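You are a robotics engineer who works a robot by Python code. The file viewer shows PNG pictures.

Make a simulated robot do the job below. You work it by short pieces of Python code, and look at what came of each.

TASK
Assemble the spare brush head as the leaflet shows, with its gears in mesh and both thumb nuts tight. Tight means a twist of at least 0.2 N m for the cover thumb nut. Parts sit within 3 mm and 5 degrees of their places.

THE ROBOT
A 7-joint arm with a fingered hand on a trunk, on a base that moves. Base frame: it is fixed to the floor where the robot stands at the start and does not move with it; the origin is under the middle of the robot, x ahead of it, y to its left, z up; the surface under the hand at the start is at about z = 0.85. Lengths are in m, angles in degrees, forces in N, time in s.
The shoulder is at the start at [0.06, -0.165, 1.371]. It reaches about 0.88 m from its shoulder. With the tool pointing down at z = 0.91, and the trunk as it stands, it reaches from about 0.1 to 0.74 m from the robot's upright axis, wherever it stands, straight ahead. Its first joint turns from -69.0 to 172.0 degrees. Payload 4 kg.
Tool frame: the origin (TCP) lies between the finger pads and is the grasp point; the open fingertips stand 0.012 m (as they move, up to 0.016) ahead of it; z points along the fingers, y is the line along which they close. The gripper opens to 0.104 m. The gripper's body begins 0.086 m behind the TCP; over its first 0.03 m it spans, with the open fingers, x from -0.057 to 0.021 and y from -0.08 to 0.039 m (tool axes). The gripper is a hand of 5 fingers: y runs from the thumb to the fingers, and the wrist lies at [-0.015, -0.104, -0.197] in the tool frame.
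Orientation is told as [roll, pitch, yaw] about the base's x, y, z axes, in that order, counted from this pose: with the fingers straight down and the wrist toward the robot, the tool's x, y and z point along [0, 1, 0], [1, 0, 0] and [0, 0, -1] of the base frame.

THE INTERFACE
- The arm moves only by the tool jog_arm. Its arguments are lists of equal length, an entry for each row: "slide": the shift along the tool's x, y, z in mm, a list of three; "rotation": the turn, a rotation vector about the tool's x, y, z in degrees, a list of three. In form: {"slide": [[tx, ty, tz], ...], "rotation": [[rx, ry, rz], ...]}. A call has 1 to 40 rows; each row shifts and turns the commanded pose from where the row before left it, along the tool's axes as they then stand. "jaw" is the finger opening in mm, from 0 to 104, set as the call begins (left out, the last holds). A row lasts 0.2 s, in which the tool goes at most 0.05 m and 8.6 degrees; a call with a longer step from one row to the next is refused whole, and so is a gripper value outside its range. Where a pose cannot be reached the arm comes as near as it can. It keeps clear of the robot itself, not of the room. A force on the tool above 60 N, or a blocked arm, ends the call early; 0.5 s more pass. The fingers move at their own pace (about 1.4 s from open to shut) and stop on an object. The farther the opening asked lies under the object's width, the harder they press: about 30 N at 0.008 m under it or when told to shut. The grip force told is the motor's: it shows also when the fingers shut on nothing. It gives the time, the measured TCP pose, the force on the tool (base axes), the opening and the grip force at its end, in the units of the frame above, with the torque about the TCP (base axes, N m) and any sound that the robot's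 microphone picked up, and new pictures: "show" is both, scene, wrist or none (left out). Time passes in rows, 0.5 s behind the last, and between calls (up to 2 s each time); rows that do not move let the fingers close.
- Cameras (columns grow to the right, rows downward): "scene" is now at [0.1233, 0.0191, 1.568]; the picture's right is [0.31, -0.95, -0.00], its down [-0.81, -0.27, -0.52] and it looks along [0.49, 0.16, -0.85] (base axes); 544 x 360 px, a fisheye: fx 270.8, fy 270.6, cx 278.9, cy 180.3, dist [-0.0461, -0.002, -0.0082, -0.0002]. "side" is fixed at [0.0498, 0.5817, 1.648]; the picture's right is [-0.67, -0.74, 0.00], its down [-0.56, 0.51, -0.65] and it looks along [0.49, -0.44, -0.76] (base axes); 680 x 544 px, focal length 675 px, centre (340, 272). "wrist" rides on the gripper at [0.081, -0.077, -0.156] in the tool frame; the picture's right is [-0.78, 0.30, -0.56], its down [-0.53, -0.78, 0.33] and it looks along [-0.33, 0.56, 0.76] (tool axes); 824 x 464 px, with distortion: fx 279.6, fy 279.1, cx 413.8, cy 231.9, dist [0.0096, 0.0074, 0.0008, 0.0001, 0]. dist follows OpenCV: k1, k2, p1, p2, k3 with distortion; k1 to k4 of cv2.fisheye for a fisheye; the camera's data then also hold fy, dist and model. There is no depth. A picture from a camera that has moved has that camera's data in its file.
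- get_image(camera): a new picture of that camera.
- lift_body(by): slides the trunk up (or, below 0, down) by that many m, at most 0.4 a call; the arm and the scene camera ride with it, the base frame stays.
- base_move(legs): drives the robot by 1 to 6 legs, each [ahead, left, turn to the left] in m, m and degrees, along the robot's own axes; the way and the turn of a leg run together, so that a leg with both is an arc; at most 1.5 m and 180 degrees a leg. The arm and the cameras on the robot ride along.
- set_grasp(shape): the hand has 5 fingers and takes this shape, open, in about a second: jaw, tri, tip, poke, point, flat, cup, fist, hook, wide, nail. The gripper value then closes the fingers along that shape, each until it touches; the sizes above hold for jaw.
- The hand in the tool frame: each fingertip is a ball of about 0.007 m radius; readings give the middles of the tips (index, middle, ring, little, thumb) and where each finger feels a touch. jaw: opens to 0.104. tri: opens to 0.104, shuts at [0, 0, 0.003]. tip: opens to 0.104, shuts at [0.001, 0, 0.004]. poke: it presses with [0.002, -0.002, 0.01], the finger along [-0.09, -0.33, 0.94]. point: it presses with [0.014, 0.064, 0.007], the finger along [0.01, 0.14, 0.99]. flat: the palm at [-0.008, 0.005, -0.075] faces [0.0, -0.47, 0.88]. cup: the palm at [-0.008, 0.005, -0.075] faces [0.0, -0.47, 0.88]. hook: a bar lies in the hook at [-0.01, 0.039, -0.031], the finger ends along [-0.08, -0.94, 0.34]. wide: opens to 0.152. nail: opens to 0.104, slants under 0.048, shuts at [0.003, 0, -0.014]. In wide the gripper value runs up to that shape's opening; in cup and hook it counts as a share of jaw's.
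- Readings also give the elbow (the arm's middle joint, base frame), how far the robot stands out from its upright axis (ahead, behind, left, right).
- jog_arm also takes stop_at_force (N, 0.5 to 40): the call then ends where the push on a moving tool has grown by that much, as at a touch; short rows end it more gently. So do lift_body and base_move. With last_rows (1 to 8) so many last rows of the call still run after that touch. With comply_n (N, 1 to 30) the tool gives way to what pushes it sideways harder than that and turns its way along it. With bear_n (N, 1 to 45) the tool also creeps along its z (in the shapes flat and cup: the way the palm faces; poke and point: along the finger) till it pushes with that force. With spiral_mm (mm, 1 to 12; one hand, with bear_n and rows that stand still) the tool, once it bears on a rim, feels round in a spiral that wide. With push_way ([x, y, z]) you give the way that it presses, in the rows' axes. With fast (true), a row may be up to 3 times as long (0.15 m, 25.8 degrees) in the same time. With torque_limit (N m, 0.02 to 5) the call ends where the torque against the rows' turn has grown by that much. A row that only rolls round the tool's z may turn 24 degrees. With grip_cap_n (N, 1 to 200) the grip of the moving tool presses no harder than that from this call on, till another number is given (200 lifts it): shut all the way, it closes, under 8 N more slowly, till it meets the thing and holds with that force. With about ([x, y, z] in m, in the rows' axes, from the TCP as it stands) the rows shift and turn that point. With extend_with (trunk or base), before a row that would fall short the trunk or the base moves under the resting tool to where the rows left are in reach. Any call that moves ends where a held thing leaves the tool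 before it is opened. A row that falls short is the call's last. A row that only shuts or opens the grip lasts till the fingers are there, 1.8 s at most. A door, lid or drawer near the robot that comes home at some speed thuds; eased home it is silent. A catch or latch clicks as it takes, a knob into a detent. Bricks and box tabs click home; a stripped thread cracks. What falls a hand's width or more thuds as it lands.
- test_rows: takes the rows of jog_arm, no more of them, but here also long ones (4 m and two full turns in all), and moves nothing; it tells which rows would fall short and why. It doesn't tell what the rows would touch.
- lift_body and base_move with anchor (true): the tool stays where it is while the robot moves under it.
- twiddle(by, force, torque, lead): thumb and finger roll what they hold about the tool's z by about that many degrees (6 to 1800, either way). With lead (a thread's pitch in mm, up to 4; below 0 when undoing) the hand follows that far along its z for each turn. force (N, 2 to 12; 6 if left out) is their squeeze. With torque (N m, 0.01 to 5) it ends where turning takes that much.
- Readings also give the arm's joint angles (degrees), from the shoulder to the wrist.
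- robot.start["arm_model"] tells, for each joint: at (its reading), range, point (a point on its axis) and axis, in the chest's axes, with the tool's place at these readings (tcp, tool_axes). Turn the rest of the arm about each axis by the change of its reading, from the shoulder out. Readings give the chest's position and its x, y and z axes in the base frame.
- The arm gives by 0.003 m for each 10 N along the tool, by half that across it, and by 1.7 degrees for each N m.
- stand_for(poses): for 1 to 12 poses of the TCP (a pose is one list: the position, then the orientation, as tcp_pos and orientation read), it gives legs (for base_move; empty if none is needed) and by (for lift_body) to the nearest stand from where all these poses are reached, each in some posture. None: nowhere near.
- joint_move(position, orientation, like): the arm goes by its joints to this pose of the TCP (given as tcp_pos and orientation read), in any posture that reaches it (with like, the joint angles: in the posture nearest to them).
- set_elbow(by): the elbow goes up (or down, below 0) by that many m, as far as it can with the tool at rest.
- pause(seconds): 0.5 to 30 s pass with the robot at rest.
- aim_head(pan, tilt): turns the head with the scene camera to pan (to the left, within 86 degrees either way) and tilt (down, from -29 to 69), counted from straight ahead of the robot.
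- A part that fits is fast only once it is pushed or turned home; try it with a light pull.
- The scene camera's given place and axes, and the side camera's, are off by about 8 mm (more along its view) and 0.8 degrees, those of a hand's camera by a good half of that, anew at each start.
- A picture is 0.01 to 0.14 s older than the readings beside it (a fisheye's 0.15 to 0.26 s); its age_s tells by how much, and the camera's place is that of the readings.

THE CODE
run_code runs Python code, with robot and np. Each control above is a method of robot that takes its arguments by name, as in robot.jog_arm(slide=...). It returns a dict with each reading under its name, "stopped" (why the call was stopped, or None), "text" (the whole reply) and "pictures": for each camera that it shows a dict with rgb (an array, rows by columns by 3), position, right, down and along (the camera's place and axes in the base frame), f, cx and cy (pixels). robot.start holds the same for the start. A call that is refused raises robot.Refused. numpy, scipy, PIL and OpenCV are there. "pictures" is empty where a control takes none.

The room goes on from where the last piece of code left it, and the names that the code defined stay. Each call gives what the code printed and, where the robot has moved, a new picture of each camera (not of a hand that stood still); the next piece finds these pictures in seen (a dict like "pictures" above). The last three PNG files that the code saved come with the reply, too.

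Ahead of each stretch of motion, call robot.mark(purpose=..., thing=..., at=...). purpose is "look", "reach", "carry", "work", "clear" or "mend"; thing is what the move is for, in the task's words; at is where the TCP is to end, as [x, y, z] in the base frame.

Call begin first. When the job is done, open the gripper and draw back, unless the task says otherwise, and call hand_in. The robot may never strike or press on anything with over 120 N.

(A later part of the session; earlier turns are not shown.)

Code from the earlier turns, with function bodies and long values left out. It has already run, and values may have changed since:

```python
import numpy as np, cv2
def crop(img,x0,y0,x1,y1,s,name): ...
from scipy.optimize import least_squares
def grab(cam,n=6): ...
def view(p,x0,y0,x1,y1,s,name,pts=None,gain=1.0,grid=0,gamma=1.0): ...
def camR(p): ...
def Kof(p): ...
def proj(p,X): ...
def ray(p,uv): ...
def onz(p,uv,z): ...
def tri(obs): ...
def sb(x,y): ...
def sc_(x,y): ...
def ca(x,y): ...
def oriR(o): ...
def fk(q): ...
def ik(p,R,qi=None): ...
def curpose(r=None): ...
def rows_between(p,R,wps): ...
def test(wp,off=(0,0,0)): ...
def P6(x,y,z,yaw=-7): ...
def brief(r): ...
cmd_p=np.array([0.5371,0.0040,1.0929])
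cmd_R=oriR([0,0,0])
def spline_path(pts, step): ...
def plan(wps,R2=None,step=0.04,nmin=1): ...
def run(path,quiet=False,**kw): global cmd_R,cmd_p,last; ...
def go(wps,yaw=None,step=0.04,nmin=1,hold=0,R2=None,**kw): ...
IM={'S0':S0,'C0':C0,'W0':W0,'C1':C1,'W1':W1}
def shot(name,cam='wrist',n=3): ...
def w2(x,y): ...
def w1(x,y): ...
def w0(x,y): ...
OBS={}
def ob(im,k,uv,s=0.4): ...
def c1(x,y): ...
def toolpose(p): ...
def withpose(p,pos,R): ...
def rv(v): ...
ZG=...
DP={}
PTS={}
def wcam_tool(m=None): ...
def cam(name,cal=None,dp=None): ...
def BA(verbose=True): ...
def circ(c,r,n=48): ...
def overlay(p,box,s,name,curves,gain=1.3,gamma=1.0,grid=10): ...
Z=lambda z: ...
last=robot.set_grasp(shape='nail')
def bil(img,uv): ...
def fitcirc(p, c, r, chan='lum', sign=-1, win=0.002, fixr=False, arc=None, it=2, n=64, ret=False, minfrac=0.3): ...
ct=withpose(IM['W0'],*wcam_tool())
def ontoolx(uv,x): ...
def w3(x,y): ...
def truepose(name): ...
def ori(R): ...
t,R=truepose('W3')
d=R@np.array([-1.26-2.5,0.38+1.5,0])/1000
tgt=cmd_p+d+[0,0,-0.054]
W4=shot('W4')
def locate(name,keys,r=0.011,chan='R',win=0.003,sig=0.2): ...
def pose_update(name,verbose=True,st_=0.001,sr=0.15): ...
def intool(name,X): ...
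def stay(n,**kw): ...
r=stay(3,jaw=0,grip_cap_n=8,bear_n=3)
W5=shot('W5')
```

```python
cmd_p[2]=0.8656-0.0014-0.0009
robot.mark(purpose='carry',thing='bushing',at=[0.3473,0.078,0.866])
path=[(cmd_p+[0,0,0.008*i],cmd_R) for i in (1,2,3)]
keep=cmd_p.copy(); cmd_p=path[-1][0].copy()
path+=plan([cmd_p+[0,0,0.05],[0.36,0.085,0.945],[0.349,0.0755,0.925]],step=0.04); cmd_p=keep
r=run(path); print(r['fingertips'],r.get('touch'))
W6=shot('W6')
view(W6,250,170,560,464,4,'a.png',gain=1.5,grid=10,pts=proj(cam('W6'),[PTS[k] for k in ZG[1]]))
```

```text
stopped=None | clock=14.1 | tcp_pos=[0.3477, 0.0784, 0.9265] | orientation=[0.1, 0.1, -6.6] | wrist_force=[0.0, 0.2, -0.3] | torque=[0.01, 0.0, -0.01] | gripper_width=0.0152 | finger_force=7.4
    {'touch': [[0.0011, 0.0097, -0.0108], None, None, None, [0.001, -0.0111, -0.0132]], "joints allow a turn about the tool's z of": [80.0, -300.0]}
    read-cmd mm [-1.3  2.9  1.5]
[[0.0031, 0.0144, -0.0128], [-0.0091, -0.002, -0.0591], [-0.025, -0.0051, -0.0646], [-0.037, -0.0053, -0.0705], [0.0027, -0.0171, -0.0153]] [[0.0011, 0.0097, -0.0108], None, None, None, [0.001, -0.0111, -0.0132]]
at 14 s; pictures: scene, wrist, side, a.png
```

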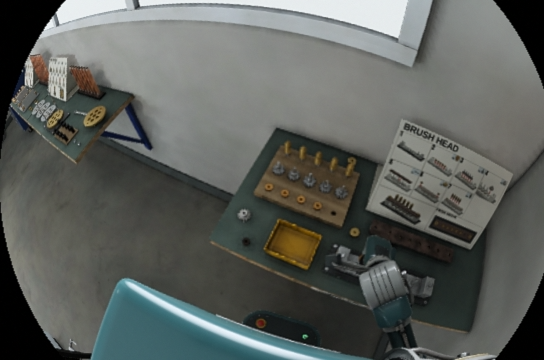

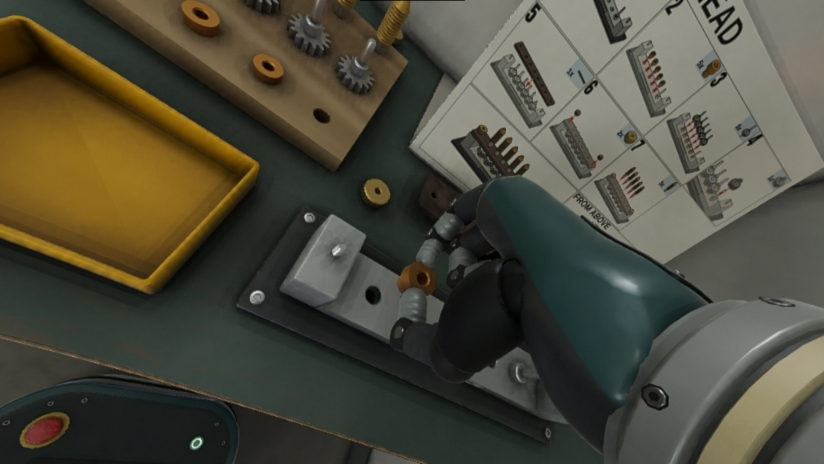

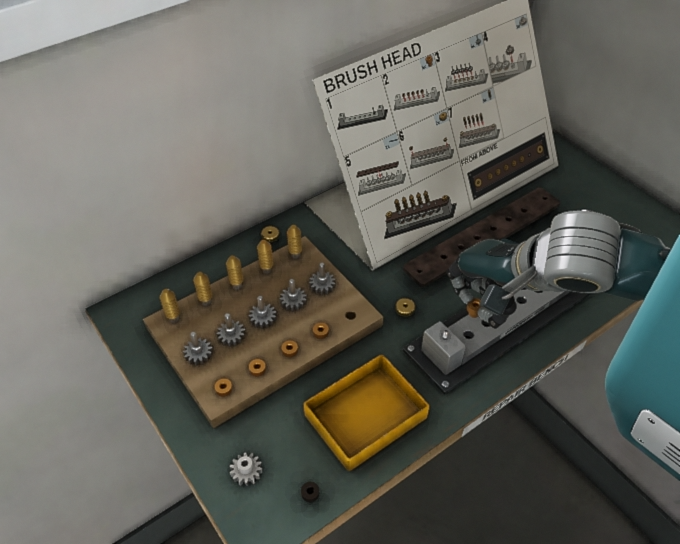

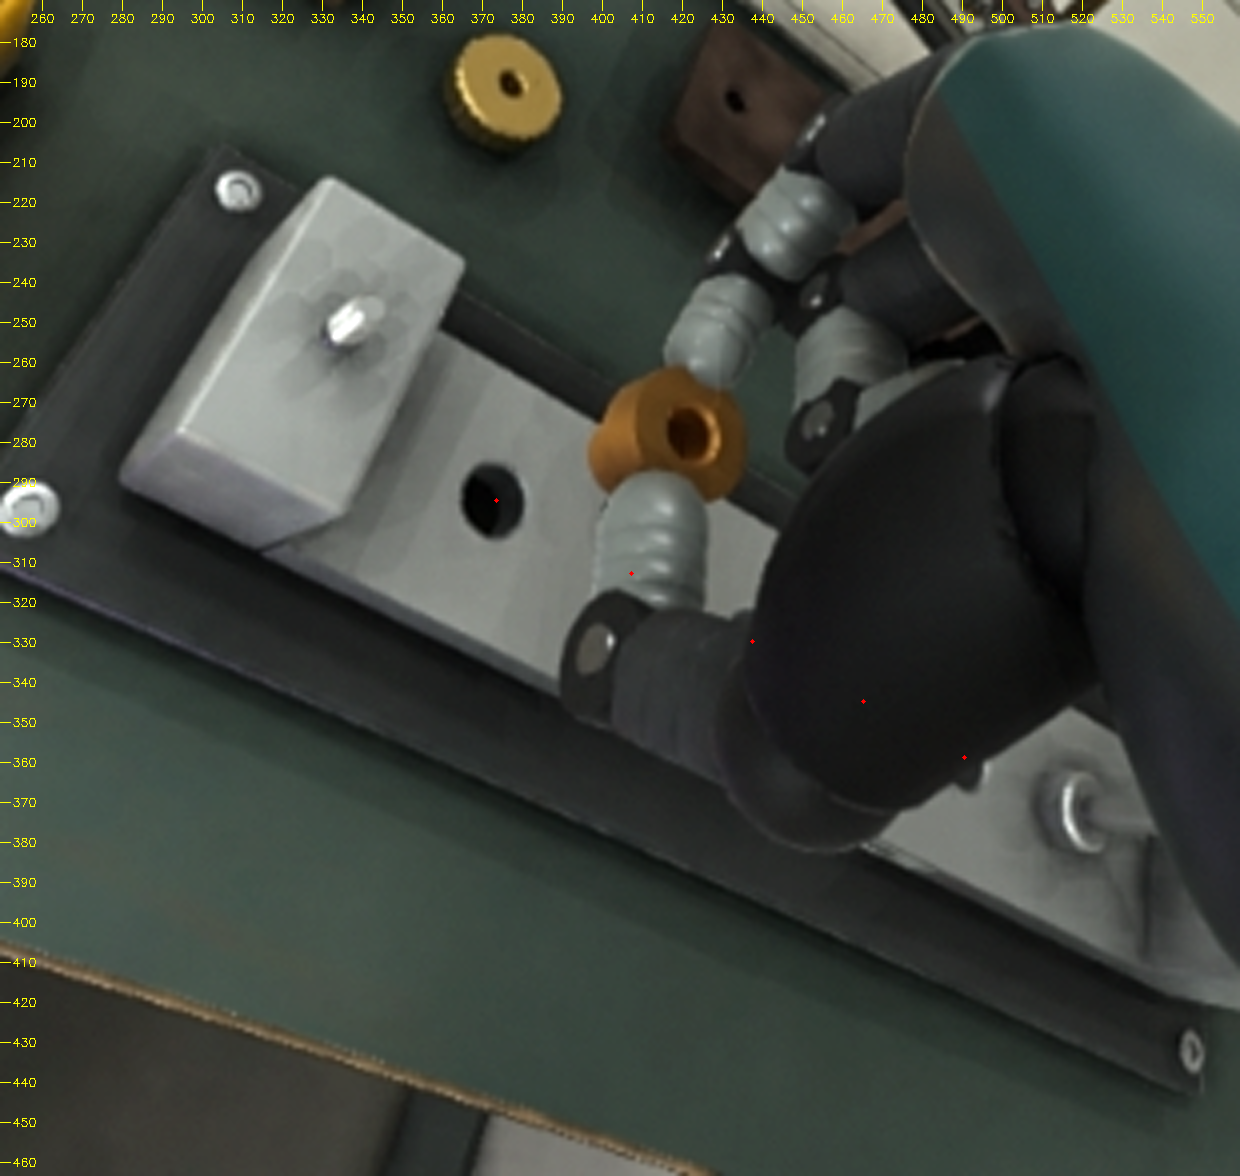

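```python
def locate(name,keys,r=0.011,chan='R',win=0.003,sig=0.2,sign=-1,tol=0.0006,q=0.25,arc=None,verbose=True,fixr=False):
    p=cam(name); H,Wd=p['rgb'].shape[:2]; out={}
    for k in keys:
        Xc=camR(p)@(PTS[k]-p['position'])
        if Xc[2]<0.03 or np.hypot(Xc[0],Xc[1])/Xc[2]>1.8: continue
        uv=proj(p,PTS[k])[0]
        if not(15<uv[0]<Wd-15 and 12<uv[1]<H-12): continue
        if name[0]=='W' and HANDMASK[int(uv[1]),int(uv[0])]: continue
        o=fitcirc(p,PTS[k],r,chan,sign,win=win,it=3,arc=arc,fixr=fixr)
        if o is None: continue
        good=o[2]<q and abs(o[1]-r)<tol
        if verbose: print(name,k,np.round((o[0]-PTS[k])*1000,2)[:2],round(o[1]*1000,2),round(o[2],2),o[3],'' if good else 'REJ')
        if good: ob(name,k,proj(p,o[0])[0],sig); out[k]=o
    return out
HANDMASK=np.zeros((464,824),np.uint8)
cv2.fillPoly(HANDMASK,[np.array([(450,190),(500,170),(620,215),(824,290),(824,464),(590,464),(520,350),(470,388),(430,375),(385,355),(388,300),(430,300),(430,240)])],1)
locate('W6',['b3','b4'])
for im in('W1','W2','W3','W4','W5','W6','S0'):
    locate(im,['scr0','scr1','scr2'],r=0.0045,chan='lum',win=0.002,tol=0.0008,sig=0.3)
for im in('W1','W6','S0'): locate(im,['nutA','nutB'],r=0.013,chan='R',win=0.003,tol=0.001,sig=0.3,q=0.4)
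locate('W6',['h1'],r=0.0072,chan='lum',sign=1,win=0.002,tol=0.001)
locate('S0',ZG[1],r=0.0072,chan='lum',sign=1,win=0.002,tol=0.001,q=0.4)
ct=withpose(W6,*wcam_tool())
for z in(-0.015,-0.016,-0.017,-0.018):
    o=fitcirc(ct,[0.002,-0.0013,z],0.011,'RB',-1,win=0.002,it=3,arc=[(140,220),(40,70)]); print(z,o)
overlay(ct,(385,250,450,310),16,'a.png',[circ([0.002,-0.0013,-0.016],.011),circ([0.002,-0.0013,-0.008],.011),circ([0.002,-0.0013,0.004],.007),circ([0.002,-0.0013,-0.016],.0048)],gain=1.8)
S6=shot('S6','side',4); view(S6,440,270,520,350,12,'b.png',gain=1.8)
```

```text
W6 b3 [1.79 1.37] 11.09 0.07 55 
W6 b4 [1.65 1.03] 11.12 0.07 60 
W1 scr0 [-0.06 -0.37] 4.48 0.08 64 
W2 scr0 [-0.26 -0.33] 4.5 0.09 64 
W3 scr0 [-0.25 -0.16] 4.45 0.08 64 
W6 scr0 [0.7  0.31] 4.37 0.13 64 
W6 scr1 [-0.09  0.43] 4.48 0.09 61 
W6 scr2 [-0.85 -2.04] 4.66 0.23 64 
S0 scr0 [-0.05 -0.06] 4.65 0.15 64 
S0 scr1 [-0.47  0.05] 4.79 0.23 64 
S0 scr2 [-0.31  0.19] 4.78 0.17 64 
W1 nutA [-0.1  -0.34] 13.65 0.24 64 
W1 nutB [-0.22 -0.54] 14.03 0.29 64 REJ
W6 nutA [-0.13  0.33] 14.02 0.17 64 REJ
W6 nutB [1.   1.33] 15.8 0.28 35 REJ
S0 nutA [-0.75  0.74] 14.0 0.32 64 REJ
S0 nutB [-0.69  0.45] 14.33 0.25 64 REJ
W6 h1 [-0.4   0.44] 7.21 0.17 64 
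S0 h1 [-0.83  0.33] 6.81 0.25 64 
S0 h2 [-0.84  0.46] 6.75 0.27 64 
S0 h3 [-0.76  0.82] 6.85 0.24 64 
S0 h4 [-0.18  0.92] 6.7 0.35 64 
S0 h5 [-0.44  0.81] 6.65 0.22 64 
-0.015 (array([ 0.0016, -0.0012, -0.015 ]), np.float64(0.011107314392957575), 0.13283621905207932, 21)
-0.016 (array([ 0.002 , -0.0015, -0.016 ]), np.float64(0.010870834254070729), 0.10189481305439632, 21)
-0.017 (array([ 0.0028, -0.0024, -0.017 ]), np.float64(0.011064870746795874), 0.08485420941793317, 21)
-0.018 (array([ 0.0032, -0.0026, -0.018 ]), np.float64(0.010730904364330114), 0.07844666531839177, 21)
at 14 s; pictures: a.png, b.png
```

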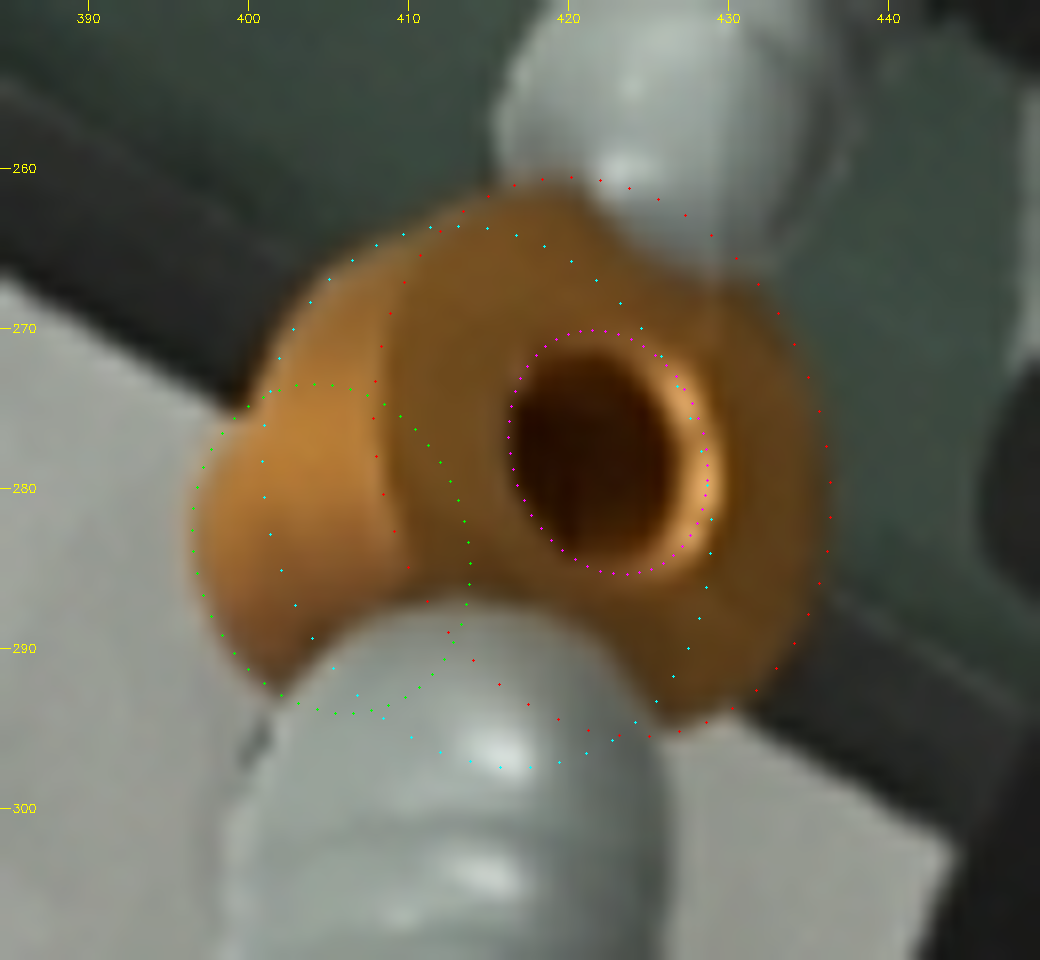

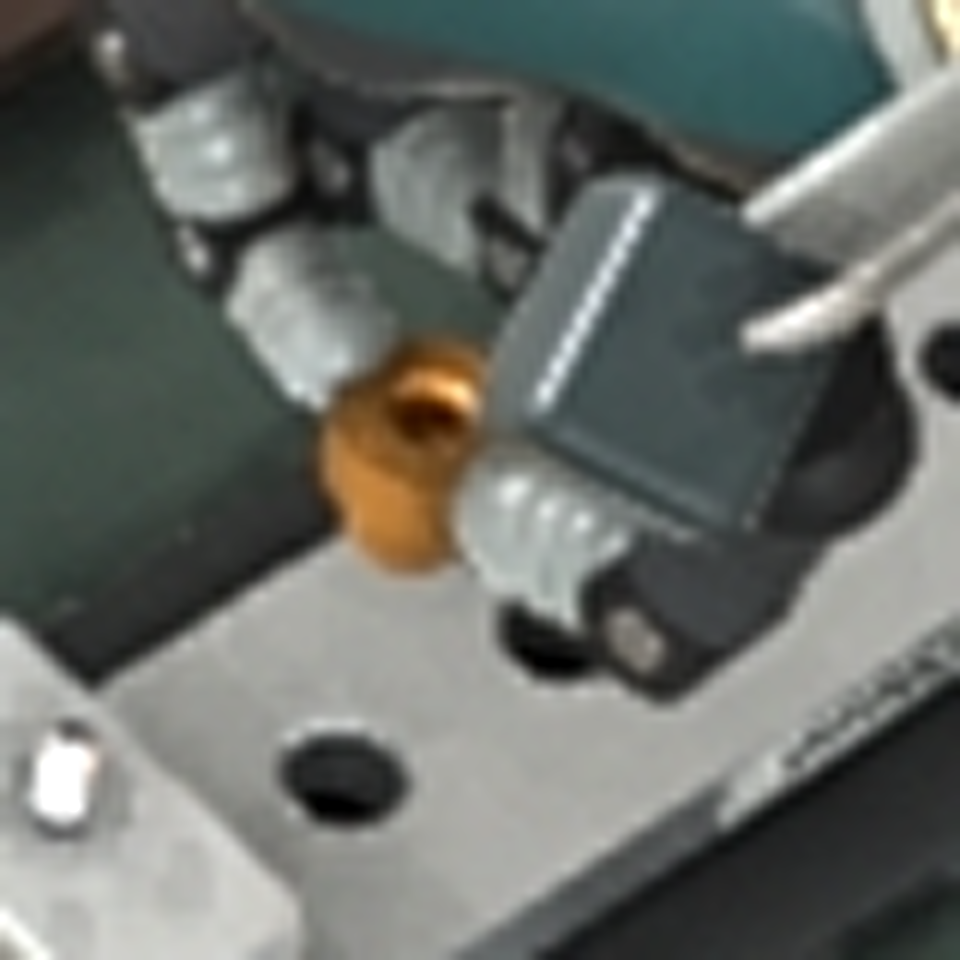

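```python
def a6(x,y): return (250+x/4-.5,170+y/4-.5)
for im in('W1','W6'): locate(im,['nutA'],r=0.014,chan='R',win=0.002,tol=0.001,sig=0.3,q=0.4,verbose=False)
ob('W6','c0',a6(738,99),.5); ob('W6','studL',a6(371,309),.6)
for k in ZG[1]: OBS[('S0',k)]=(OBS[('S0',k)][0],0.4)
s=BA()
for k in ZG[1]+ZG[0]+['studL','scr0','scr1','scr2']: print(k,np.round(PTS[k]*1000,1),end='; ')
print(); pose_update('W6'); e=intool('W6',PTS['h1']); print(e)
```

```text
rms 0.38985850486846296
W [ 0.36 -0.14  0.33] [-0.4  1.6 -1. ]
S [ 0.08  0.21 -0.05] [-2.8 -2.6  2. ]
C [-0.9  -0.    0.09] [  2.2  -1.  -10.3]
C0 [0.   0.   0.01] [-0.1 -0.   0.1]
C1 [ 0.   -0.04 -0.01] [ 0. -0.  0.]
W0 [-0.1   0.03 -0.11] [-0.3 -1.2  0.1]
W1 [ 0.04 -0.01  0.01] [0.3 1.6 1.3]
W2 [ 0.01  0.03 -0.01] [-0.3 -0.3 -0. ]
W3 [0.03 0.01 0.04] [ 0.2  0.9 -0.5]
W4 [-0.02  0.    0.02] [-0.  -0.6  0.2]
W5 [-0.    0.   -0.02] [ 0.1  0.3 -0. ]
W6 [ 0.   -0.02  0.07] [-0.  -0.3 -0.9]
h1 [346.6  80.3 872.7]; h2 [343.1  45.2 872.7]; h3 [339.2  10.6 872.7]; h4 [335.8 -24.1 872.7]; h5 [331.9 -58.9 872.7]; b1 [504.7 386.5 882.1]; b2 [499.2 334.8 882.1]; b3 [493.8 283.2 882.1]; b4 [488.3 231.6 882.1]; b5 [482.8 179.8 882.1]; studL [352.8 128.9 919.1]; scr0 [390.  149.4 861.1]; scr1 [318.7 156.9 861.1]; scr2 [ 285.2 -162.7  861.1]; 
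W6 dp [ 0.   -0.02  0.07] [-0.  -0.3 -0.9] res 0.2 true [347.7  78.1 925.6] [ 0.1   0.08 -6.53] true-cmd [-1.3  2.6  0.6]
[ 1.9734 -1.2058 52.8929]
at 14 s; pictures: none, as the robot has not moved
```

```python
go([cmd_p+[0.0003,0,-0.045]],step=0.02)
W7=shot('W7')
locate('W7',['b3','b4']); locate('W7',['scr0','scr1','scr2'],r=0.0045,chan='lum',win=0.002,tol=0.0008,sig=0.3); locate('W7',['nutA'],r=0.014,win=0.002,tol=.001,sig=.3,q=.4)
pose_update('W7'); print(intool('W7',PTS['h1']))
overlay(cam('W7'),(370,245,450,320),14,'a.png',[circ(PTS['h1'],.0072)],gain=1.5)
```

```text
stopped=None | clock=15.1 | tcp_pos=[0.3476, 0.0776, 0.8807] | orientation=[0.1, 0.1, -6.6] | wrist_force=[0.5, -0.2, 0.0] | torque=[0.01, 0.01, 0.01] | gripper_width=0.0152 | finger_force=7.7
    {'touch': [[0.0012, 0.0105, -0.0111], None, None, None, [0.0002, -0.0106, -0.0123]], "joints allow a turn about the tool's z of": [80.0, -290.0]}
    read-cmd mm [-1.7  2.1  0.7]
W7 b4 [ 0.93 -0.63] 11.0 0.06 43 
W7 scr0 [ 0.53 -0.86] 4.39 0.08 64 
W7 scr1 [ 0.11 -0.8 ] 4.44 0.07 64 
W7 nutA [ 0.47 -0.74] 14.06 0.24 64 
W7 dp [-0.04  0.02  0.03] [-0.1  0.8 -0.4] res 0.23 true [347.5  78.4 880.3] [ 0.06  0.11 -6.57] true-cmd [-1.8  2.9  0.3]
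[ 1.8118 -1.1071  7.6031]
at 15 s; pictures: scene, wrist, side, a.png
```

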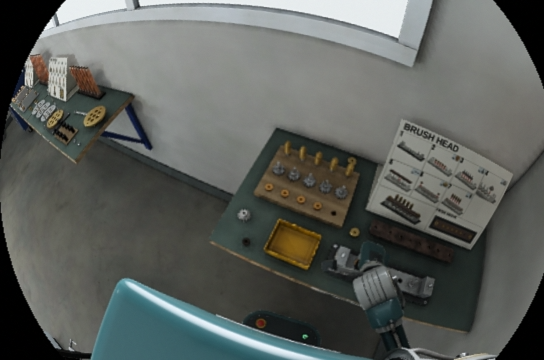

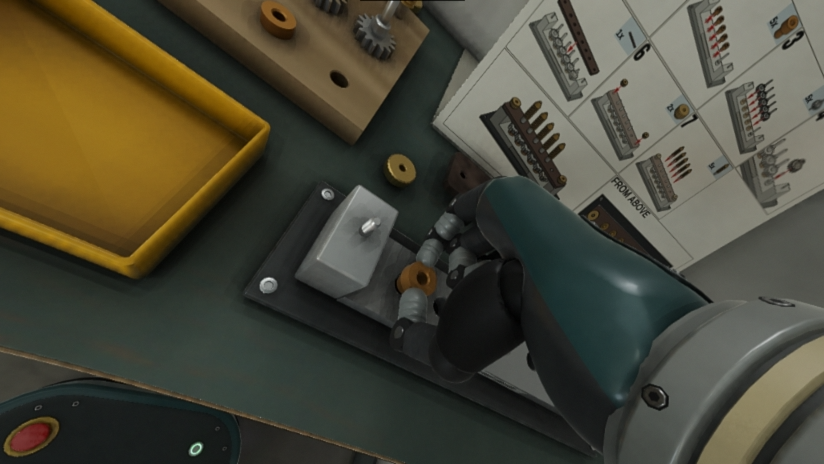

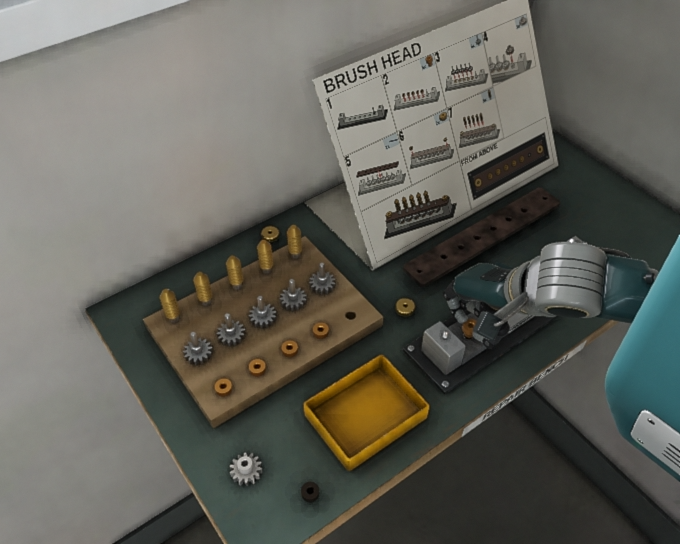

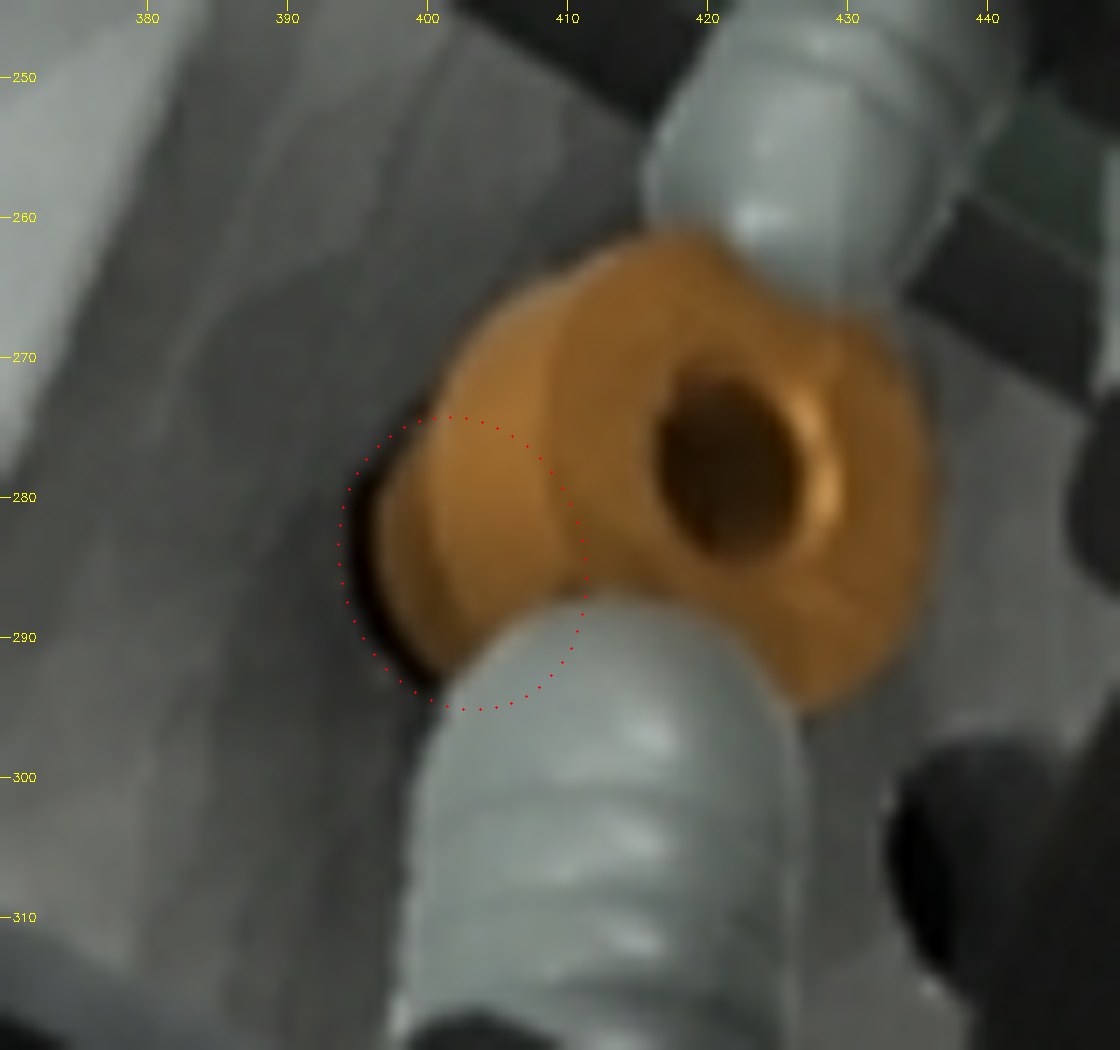

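```python
d=np.array([0.0003,-0.0002,0])
path=[(cmd_p+d+[0,0,-z/1000],cmd_R) for z in (3,6,9,12,14.5,16.5)]
r=run(path,stop_at_force=4); print(r['fingertips'],r.get('touch'))
W8=shot('W8')
def locH(name,verbose=False):
    locate(name,[k for k in BUSH_ON_BOARD],verbose=verbose); locate(name,['scr0','scr1','scr2'],r=0.0045,chan='lum',win=0.002,tol=0.0008,sig=0.3,verbose=verbose)
    if NUTA: locate(name,['nutA'],r=0.014,win=0.002,tol=.001,sig=.3,q=.4,verbose=verbose)
    return pose_update(name)
BUSH_ON_BOARD=['b1','b2','b3','b4']; NUTA=True
locH('W8'); print(intool('W8',PTS['h1']))
overlay(cam('W8'),(370,245,450,320),14,'a.png',[circ(PTS['h1'],.011),circ(PTS['h1']+Z(.008),.011)],gain=1.5)
```

```text
stopped=stopped in row 6: the force on the tool changed by as much as was asked; the commanded pose now lies on the row's line, as far along as the tool got | clock=17.2 | tcp_pos=[0.3484, 0.0782, 0.8644] | orientation=[0.1, 0.1, -6.6] | wrist_force=[-0.2, 0.3, 0.8] | torque=[0.0, 0.0, 0.02] | gripper_width=0.0152 | finger_force=8.6
    {'touch': [[0.0016, 0.0103, -0.0097], None, None, None, [0.001, -0.0107, -0.0123]], "joints allow a turn about the tool's z of": [80.0, -290.0], 'stopped in row 6': "the force on the tool changed by as much as was asked; the commanded pose now lies on the row's line, as far along as the tool got"}
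    read-cmd mm [-1.2  2.9  0.9]
[[0.0027, 0.0153, -0.0138], [-0.0091, -0.002, -0.0591], [-0.025, -0.0051, -0.0646], [-0.037, -0.0053, -0.0705], [0.0027, -0.0171, -0.0153]] [[0.0016, 0.0103, -0.0097], None, None, None, [0.001, -0.0107, -0.0123]]
W8 dp [-0.03 -0.07 -0.01] [-0.5 -0.4  1. ] res 0.25 true [347.9  77.8 865.4] [ 0.08  0.02 -6.61] true-cmd [-1.7  2.5  1.9]
[ 2.3674 -1.5814 -7.3323]
at 17 s; pictures: scene, wrist, side, a.png
```

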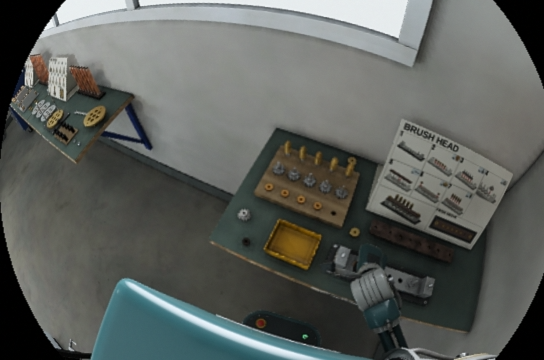

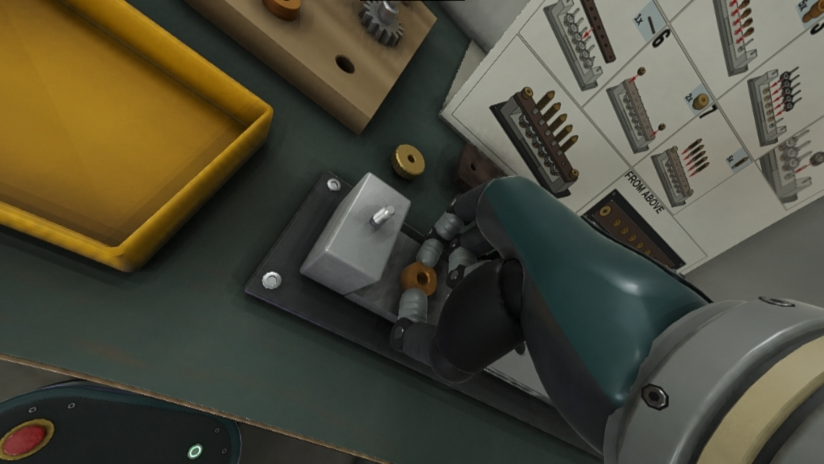

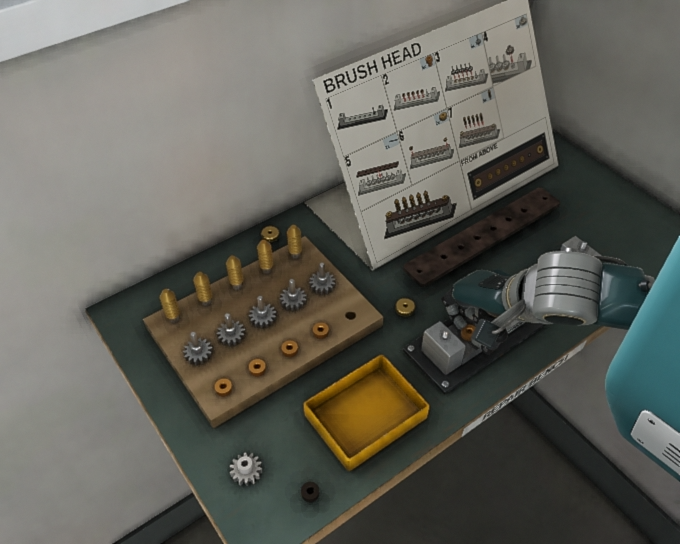

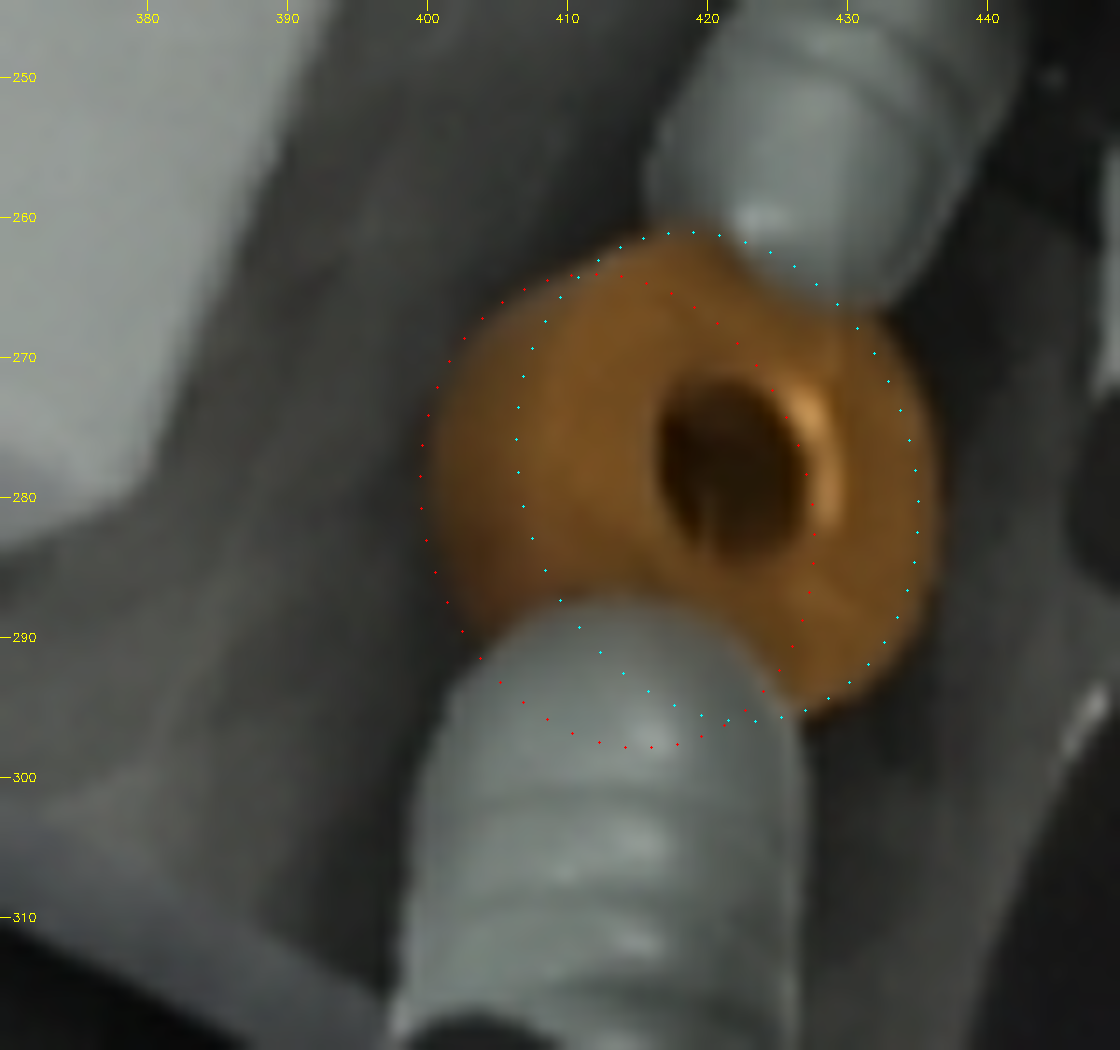

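```python
cmd_p[2]=0.8654-0.0005
OFF_B=np.array([-0.0008,0.0019,0.0014]); OFF_H=np.array([-0.0017,0.0027,0.0006])
PIN=np.array([0.0021,-0.0014,0])   # pinch centre in the tool frame (nail)
def tcp_for(X,z,pin,yaw):
    R=oriR([0,0,yaw]); p=np.array(X,float)-R@np.array([pin[0],pin[1],0]); p[2]=z; return p
def chain(first,wps,yaw=None,step=0.04,R2=None):
    global cmd_p
    keep=cmd_p.copy(); cmd_p=first[-1][0].copy()
    if yaw is not None: R2=oriR([0,0,yaw])
    path=list(first)+plan(wps,R2,step); cmd_p=keep; return path
NW=[8]
def wshot():
    NW[0]+=1; n='W%d'%NW[0]; shot(n); return n
def to_bushing(k):
    T=tcp_for(PTS[k],0.8715,PIN,-6.5)-OFF_B
    robot.mark(purpose='clear',thing='bushing',at=(cmd_p+[0,0,0.03]).tolist())
    first=[(cmd_p.copy(),cmd_R),(cmd_p+[0,0,0.001],cmd_R)]
    run(first,jaw=34)
    robot.mark(purpose='reach',thing='bushing',at=T.tolist())
    up=cmd_p.copy(); up[2]=0.935; mid=T.copy(); mid[2]=0.925
    go([up,mid,T],yaw=-6.5)
    n=wshot(); locate(n,BUSH_ON_BOARD); pose_update(n); e=intool(n,PTS[k]); print('bushing in tool',e,last['fingertips'])
    return n,e
n,e=to_bushing('b4')
```

```text
stopped=None | clock=19.1 | tcp_pos=[0.3472, 0.0791, 0.8659] | orientation=[0.1, 0.1, -6.6] | wrist_force=[0.2, -0.2, 0.4] | torque=[0.04, 0.05, 0.03] | gripper_width=0.0307 | finger_force=0.0
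    {"joints allow a turn about the tool's z of": [80.0, -290.0]}
    read-cmd mm [-2.4  3.8  0. ]
stopped=None | clock=21.7 | tcp_pos=[0.4882, 0.2306, 0.8693] | orientation=[0.0, 0.2, -6.6] | wrist_force=[0.8, 0.0, -0.8] | torque=[0.0, -0.02, 0.01] | gripper_width=0.0344 | finger_force=0.1
    {"joints allow a turn about the tool's z of": [50.0, -220.0]}
    read-cmd mm [-2.   3.2 -0.8]
W9 b1 [-1.2   0.73] 10.99 0.03 64 
W9 b2 [-1.23  0.79] 11.0 0.03 64 
W9 b3 [-1.22  0.88] 10.98 0.05 64 
W9 b4 [-1.21  0.88] 11.01 0.07 62 
W9 dp [0.01 0.   0.01] [ 1.1 -0.8  0.2] res 0.05 true [489.3 229.8 869.5] [ 0.01  0.2  -6.59] true-cmd [-0.9  2.4 -0.6]
bushing in tool [  1.6321  -1.3021 -12.657 ] [[0.002, 0.0239, -0.0143], [-0.0088, -0.0034, -0.047], [-0.0247, -0.007, -0.0555], [-0.0355, -0.0084, -0.0624], [0.0021, -0.0258, -0.0148]]
at 22 s; pictures: scene, wrist, side
```

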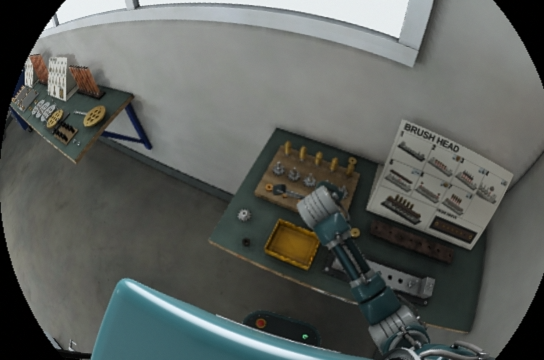

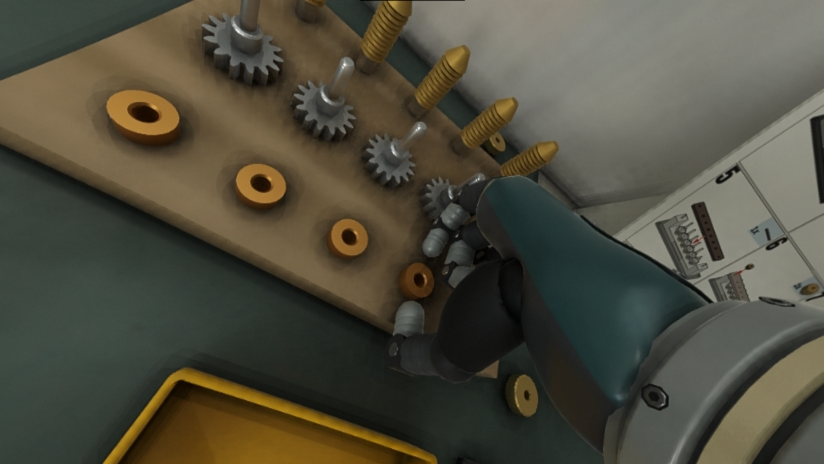

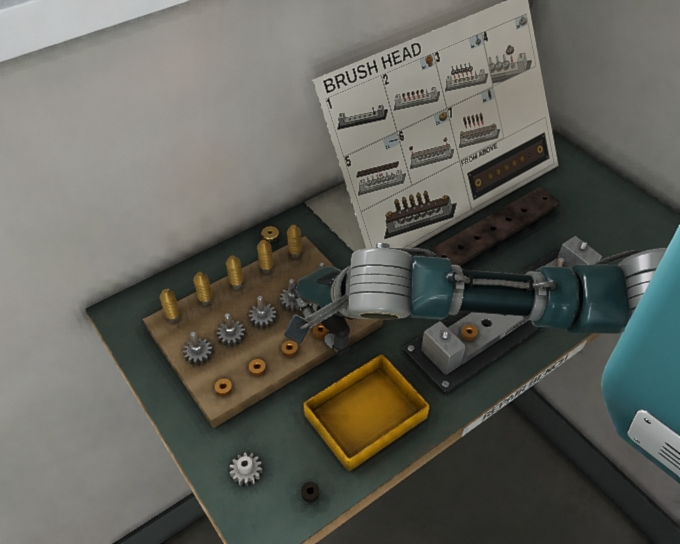

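```python
def syncz(n):
    t,R=truepose(n); cmd_p[2]=t[2]
def pinch_bushing(n,e,k,h,yaw=-6.5,off=None):
    syncz(n); t,R=truepose(n)
    d=R@np.array([e[0]-2.1,e[1]+1.3,0])/1000; d[2]=0
    dz=t[2]-0.8655
    go([cmd_p+d+[0,0,-max(0,dz-0.003)]],hold=2,bear_n=3,quiet=True); print('press',last['wrist_force'],last.get('touch'))
    r=stay(2,jaw=0,grip_cap_n=8,bear_n=3)
    assert 0.012<r['gripper_width']<0.022
    n2=wshot(); BUSH_ON_BOARD.remove(k); locate(n2,BUSH_ON_BOARD,verbose=False)
    if BUSH_ON_BOARD: pose_update(n2); cmd_p[2]=truepose(n2)[0][2]-0.0009
    else: cmd_p[2]=0.8647
    T=tcp_for(PTS[h],0.8835,PIN,yaw)-np.r_[(OFF_H if off is None else off)[:2],0]
    robot.mark(purpose='carry',thing='bushing',at=(T-[0,0,0.018]).tolist())
    first=[(cmd_p+[0,0,0.008*i],cmd_R) for i in (1,2)]
    up=cmd_p.copy(); up[2]=0.94; mid=T.copy(); mid[2]=0.94
    r=run(chain(first,[up,mid,T],yaw=yaw))
    n3=wshot(); locH(n3); e=intool(n3,PTS[h]); print('hole in tool',e)
    ct=withpose(IM[n3],*wcam_tool())
    o=fitcirc(ct,[0.002,-0.0015,-0.016],0.011,'RB',-1,win=0.002,it=3,arc=[(140,220),(40,70)],fixr=True); print('held',o)
    c=np.array([0.002,-0.0015,0]); 
    overlay(ct,(375,245,450,315),14,'a.png',[circ(c+Z(-.016),.011),circ(c+Z(-.008),.011),circ(c+Z(.004),.007),circ(c+Z(-.016),.0048),circ(e/1000,.0072)],gain=1.8)
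    return n3,e
n,e=pinch_bushing(n,e,'b4','h2')
```

```text
press [0.5, 0.2, 0.3] [[0.0043, 0.0206, -0.0056], None, None, None, None]
stopped=None | clock=25.0 | tcp_pos=[0.4885, 0.2293, 0.8659] | orientation=[0.1, 0.0, -6.6] | wrist_force=[-1.3, 0.5, 3.7] | torque=[-0.02, 0.02, 0.03] | gripper_width=0.0159 | finger_force=8.3
    {'mean force': [-0.83, 0.45, 3.18], 'touch': [[0.0008, 0.0101, -0.0101], None, None, None, [0.0007, -0.0114, -0.012]], "joints allow a turn about the tool's z of": [50.0, -220.0]}
    read-cmd mm [-1.7  2.4 -2.6]
W10 dp [-0.03  0.01  0.  ] [ 0.5  0.1 -0.6] res 0.04 true [489.  229.4 865.3] [ 0.07  0.   -6.6 ] true-cmd [-1.2  2.5 -3.2]
stopped=None | clock=28.0 | tcp_pos=[0.3446, 0.0443, 0.8827] | orientation=[0.1, 0.1, -6.6] | wrist_force=[-0.6, -1.0, -0.2] | torque=[0.0, 0.0, -0.02] | gripper_width=0.0149 | finger_force=7.3
    {'touch': [[0.0005, 0.0101, -0.0112], None, None, None, [0.0025, -0.0111, -0.0135]], "joints allow a turn about the tool's z of": [100.0, -290.0]}
    read-cmd mm [-1.4  4.  -0.8]
W11 dp [-0.05 -0.03  0.06] [-0.5 -1.5  0.3] res 0.3 true [344.1  42.8 883. ] [ 0.06  0.07 -6.54] true-cmd [-1.8  2.5 -0.5]
hole in tool [ 2.3479 -1.2724 10.3062]
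held (array([ 0.0021, -0.0015, -0.016 ]), 0.011, 0.2226915981118488, 21)
at 28 s; pictures: scene, wrist, side, a.png
```

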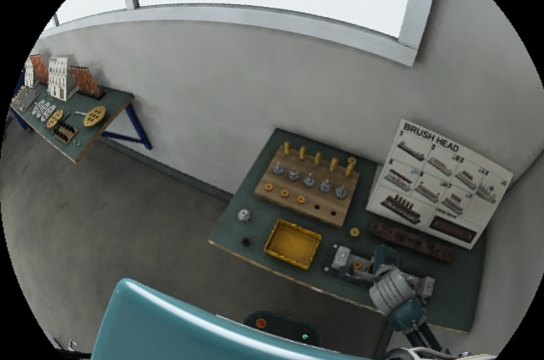

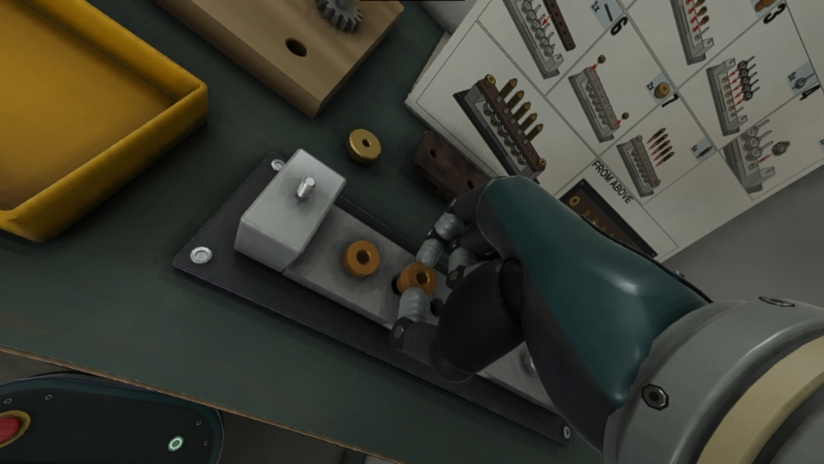

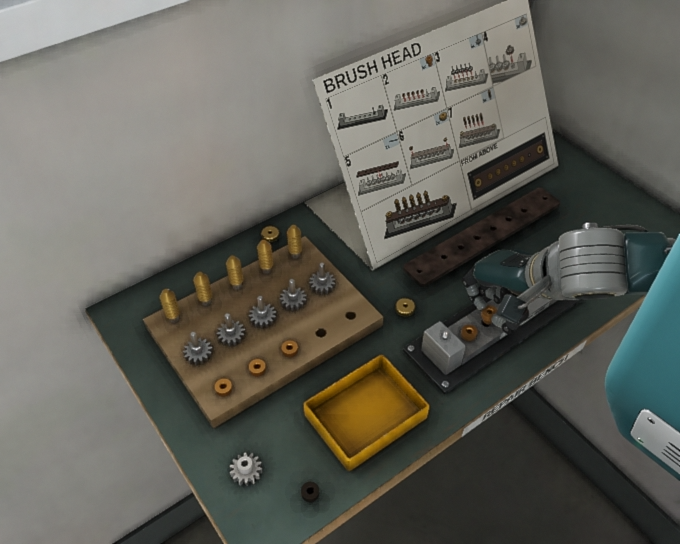

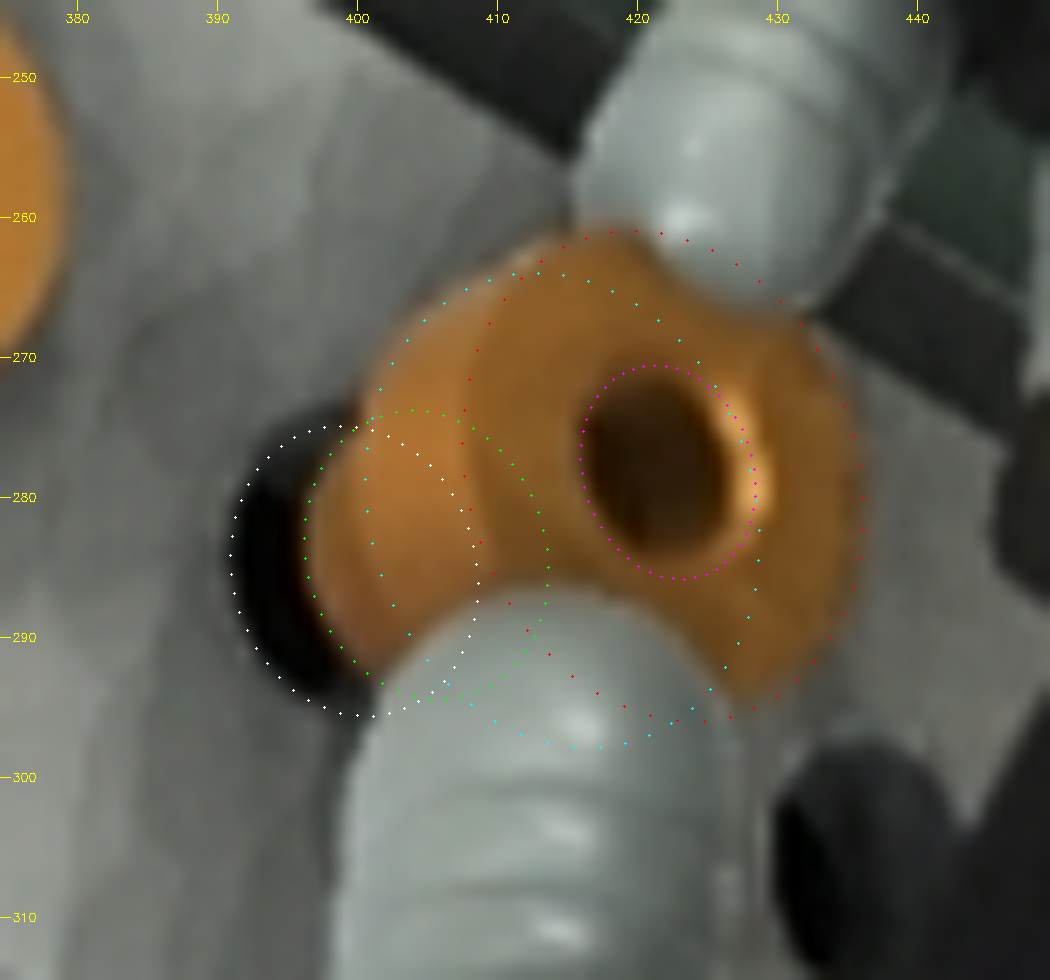

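```python
SEATED=[]
def seat_landmarks(n):
    for k in SEATED:
        if k not in PTS: PTS[k]=PTS['h'+k[1]]+Z(0.0085)
    return locate(n,SEATED,verbose=True,win=0.002,sig=0.25)
def insert_bushing(n,e,h,held=(2.05,-1.4)):
    syncz(n); t,R=truepose(n)
    d=R@np.array([e[0]-held[0],e[1]-held[1],0])/1000; d[2]=0
    D=(t[2]-0.8640)*1000
    zs=np.linspace(0,D,6)[1:]
    r=run([(cmd_p+d+[0,0,-z/1000],cmd_R) for z in zs],stop_at_force=4,quiet=True)
    print(r['stopped'] and r['stopped'][:20],r['tcp_pos'],r['wrist_force'],r['gripper_width'])
    n2=wshot(); locH(n2); syncz(n2); e2=intool(n2,PTS[h]); print('hole in tool',e2)
    return n2,e2
SEATED.append('k1'); seat_landmarks(n)
n,e=insert_bushing(n,e,'h2')
assert e[2]<-6.3
SEATED.append('k2')
OFF_B=np.array([-0.0009,0.0024,0.0]); OFF_H=np.array([-0.0018,0.0026,0.0])
n,e=to_bushing('b3')
```

```text
W11 k1 [ 0.55 -0.47] 11.09 0.09 64 
None [0.3446, 0.0432, 0.8664] [-0.1, -0.7, 2.5] 0.0149
W12 dp [-0.05 -0.01  0.09] [ 0.4  0.2 -0.5] res 0.2 true [345.   43.4 865.9] [-0.05 -0.02 -6.61] true-cmd [-1.1  2.8  1.9]
hole in tool [ 1.6285 -2.0673 -6.7842]
stopped=None | clock=31.0 | tcp_pos=[0.3442, 0.0427, 0.8644] | orientation=[0.0, 0.1, -6.7] | wrist_force=[-0.2, 0.6, 0.3] | torque=[-0.02, 0.0, -0.02] | gripper_width=0.0353 | finger_force=7.8
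    {"joints allow a turn about the tool's z of": [110.0, -290.0]}
    read-cmd mm [-1.9  2.1 -2.5]
stopped=None | clock=34.1 | tcp_pos=[0.4944, 0.2816, 0.867] | orientation=[0.1, 0.2, -6.7] | wrist_force=[0.2, 0.1, 0.5] | torque=[0.0, -0.03, 0.02] | gripper_width=0.0348 | finger_force=0.1
    {"joints allow a turn about the tool's z of": [30.0, -170.0]}
    read-cmd mm [-1.4  3.1 -4.5]
W13 b1 [-0.89  0.59] 10.9 0.03 64 
W13 b2 [-0.94  1.16] 10.88 0.05 64 
W13 b3 [-0.92  1.73] 10.89 0.09 59 
W13 dp [-0.01  0.    0.05] [ 0.2 -0.8  1.5] res 0.04 true [494.6 280.8 868.5] [ 0.09  0.2  -6.65] true-cmd [-1.2  2.3 -3. ]
bushing in tool [  2.2809  -1.1713 -13.578 ] [[0.0015, 0.0242, -0.0137], [-0.0086, -0.0042, -0.0469], [-0.0239, -0.0068, -0.0549], [-0.0356, -0.0079, -0.0613], [0.0007, -0.0252, -0.0145]]
at 34 s; pictures: scene, wrist, side
```

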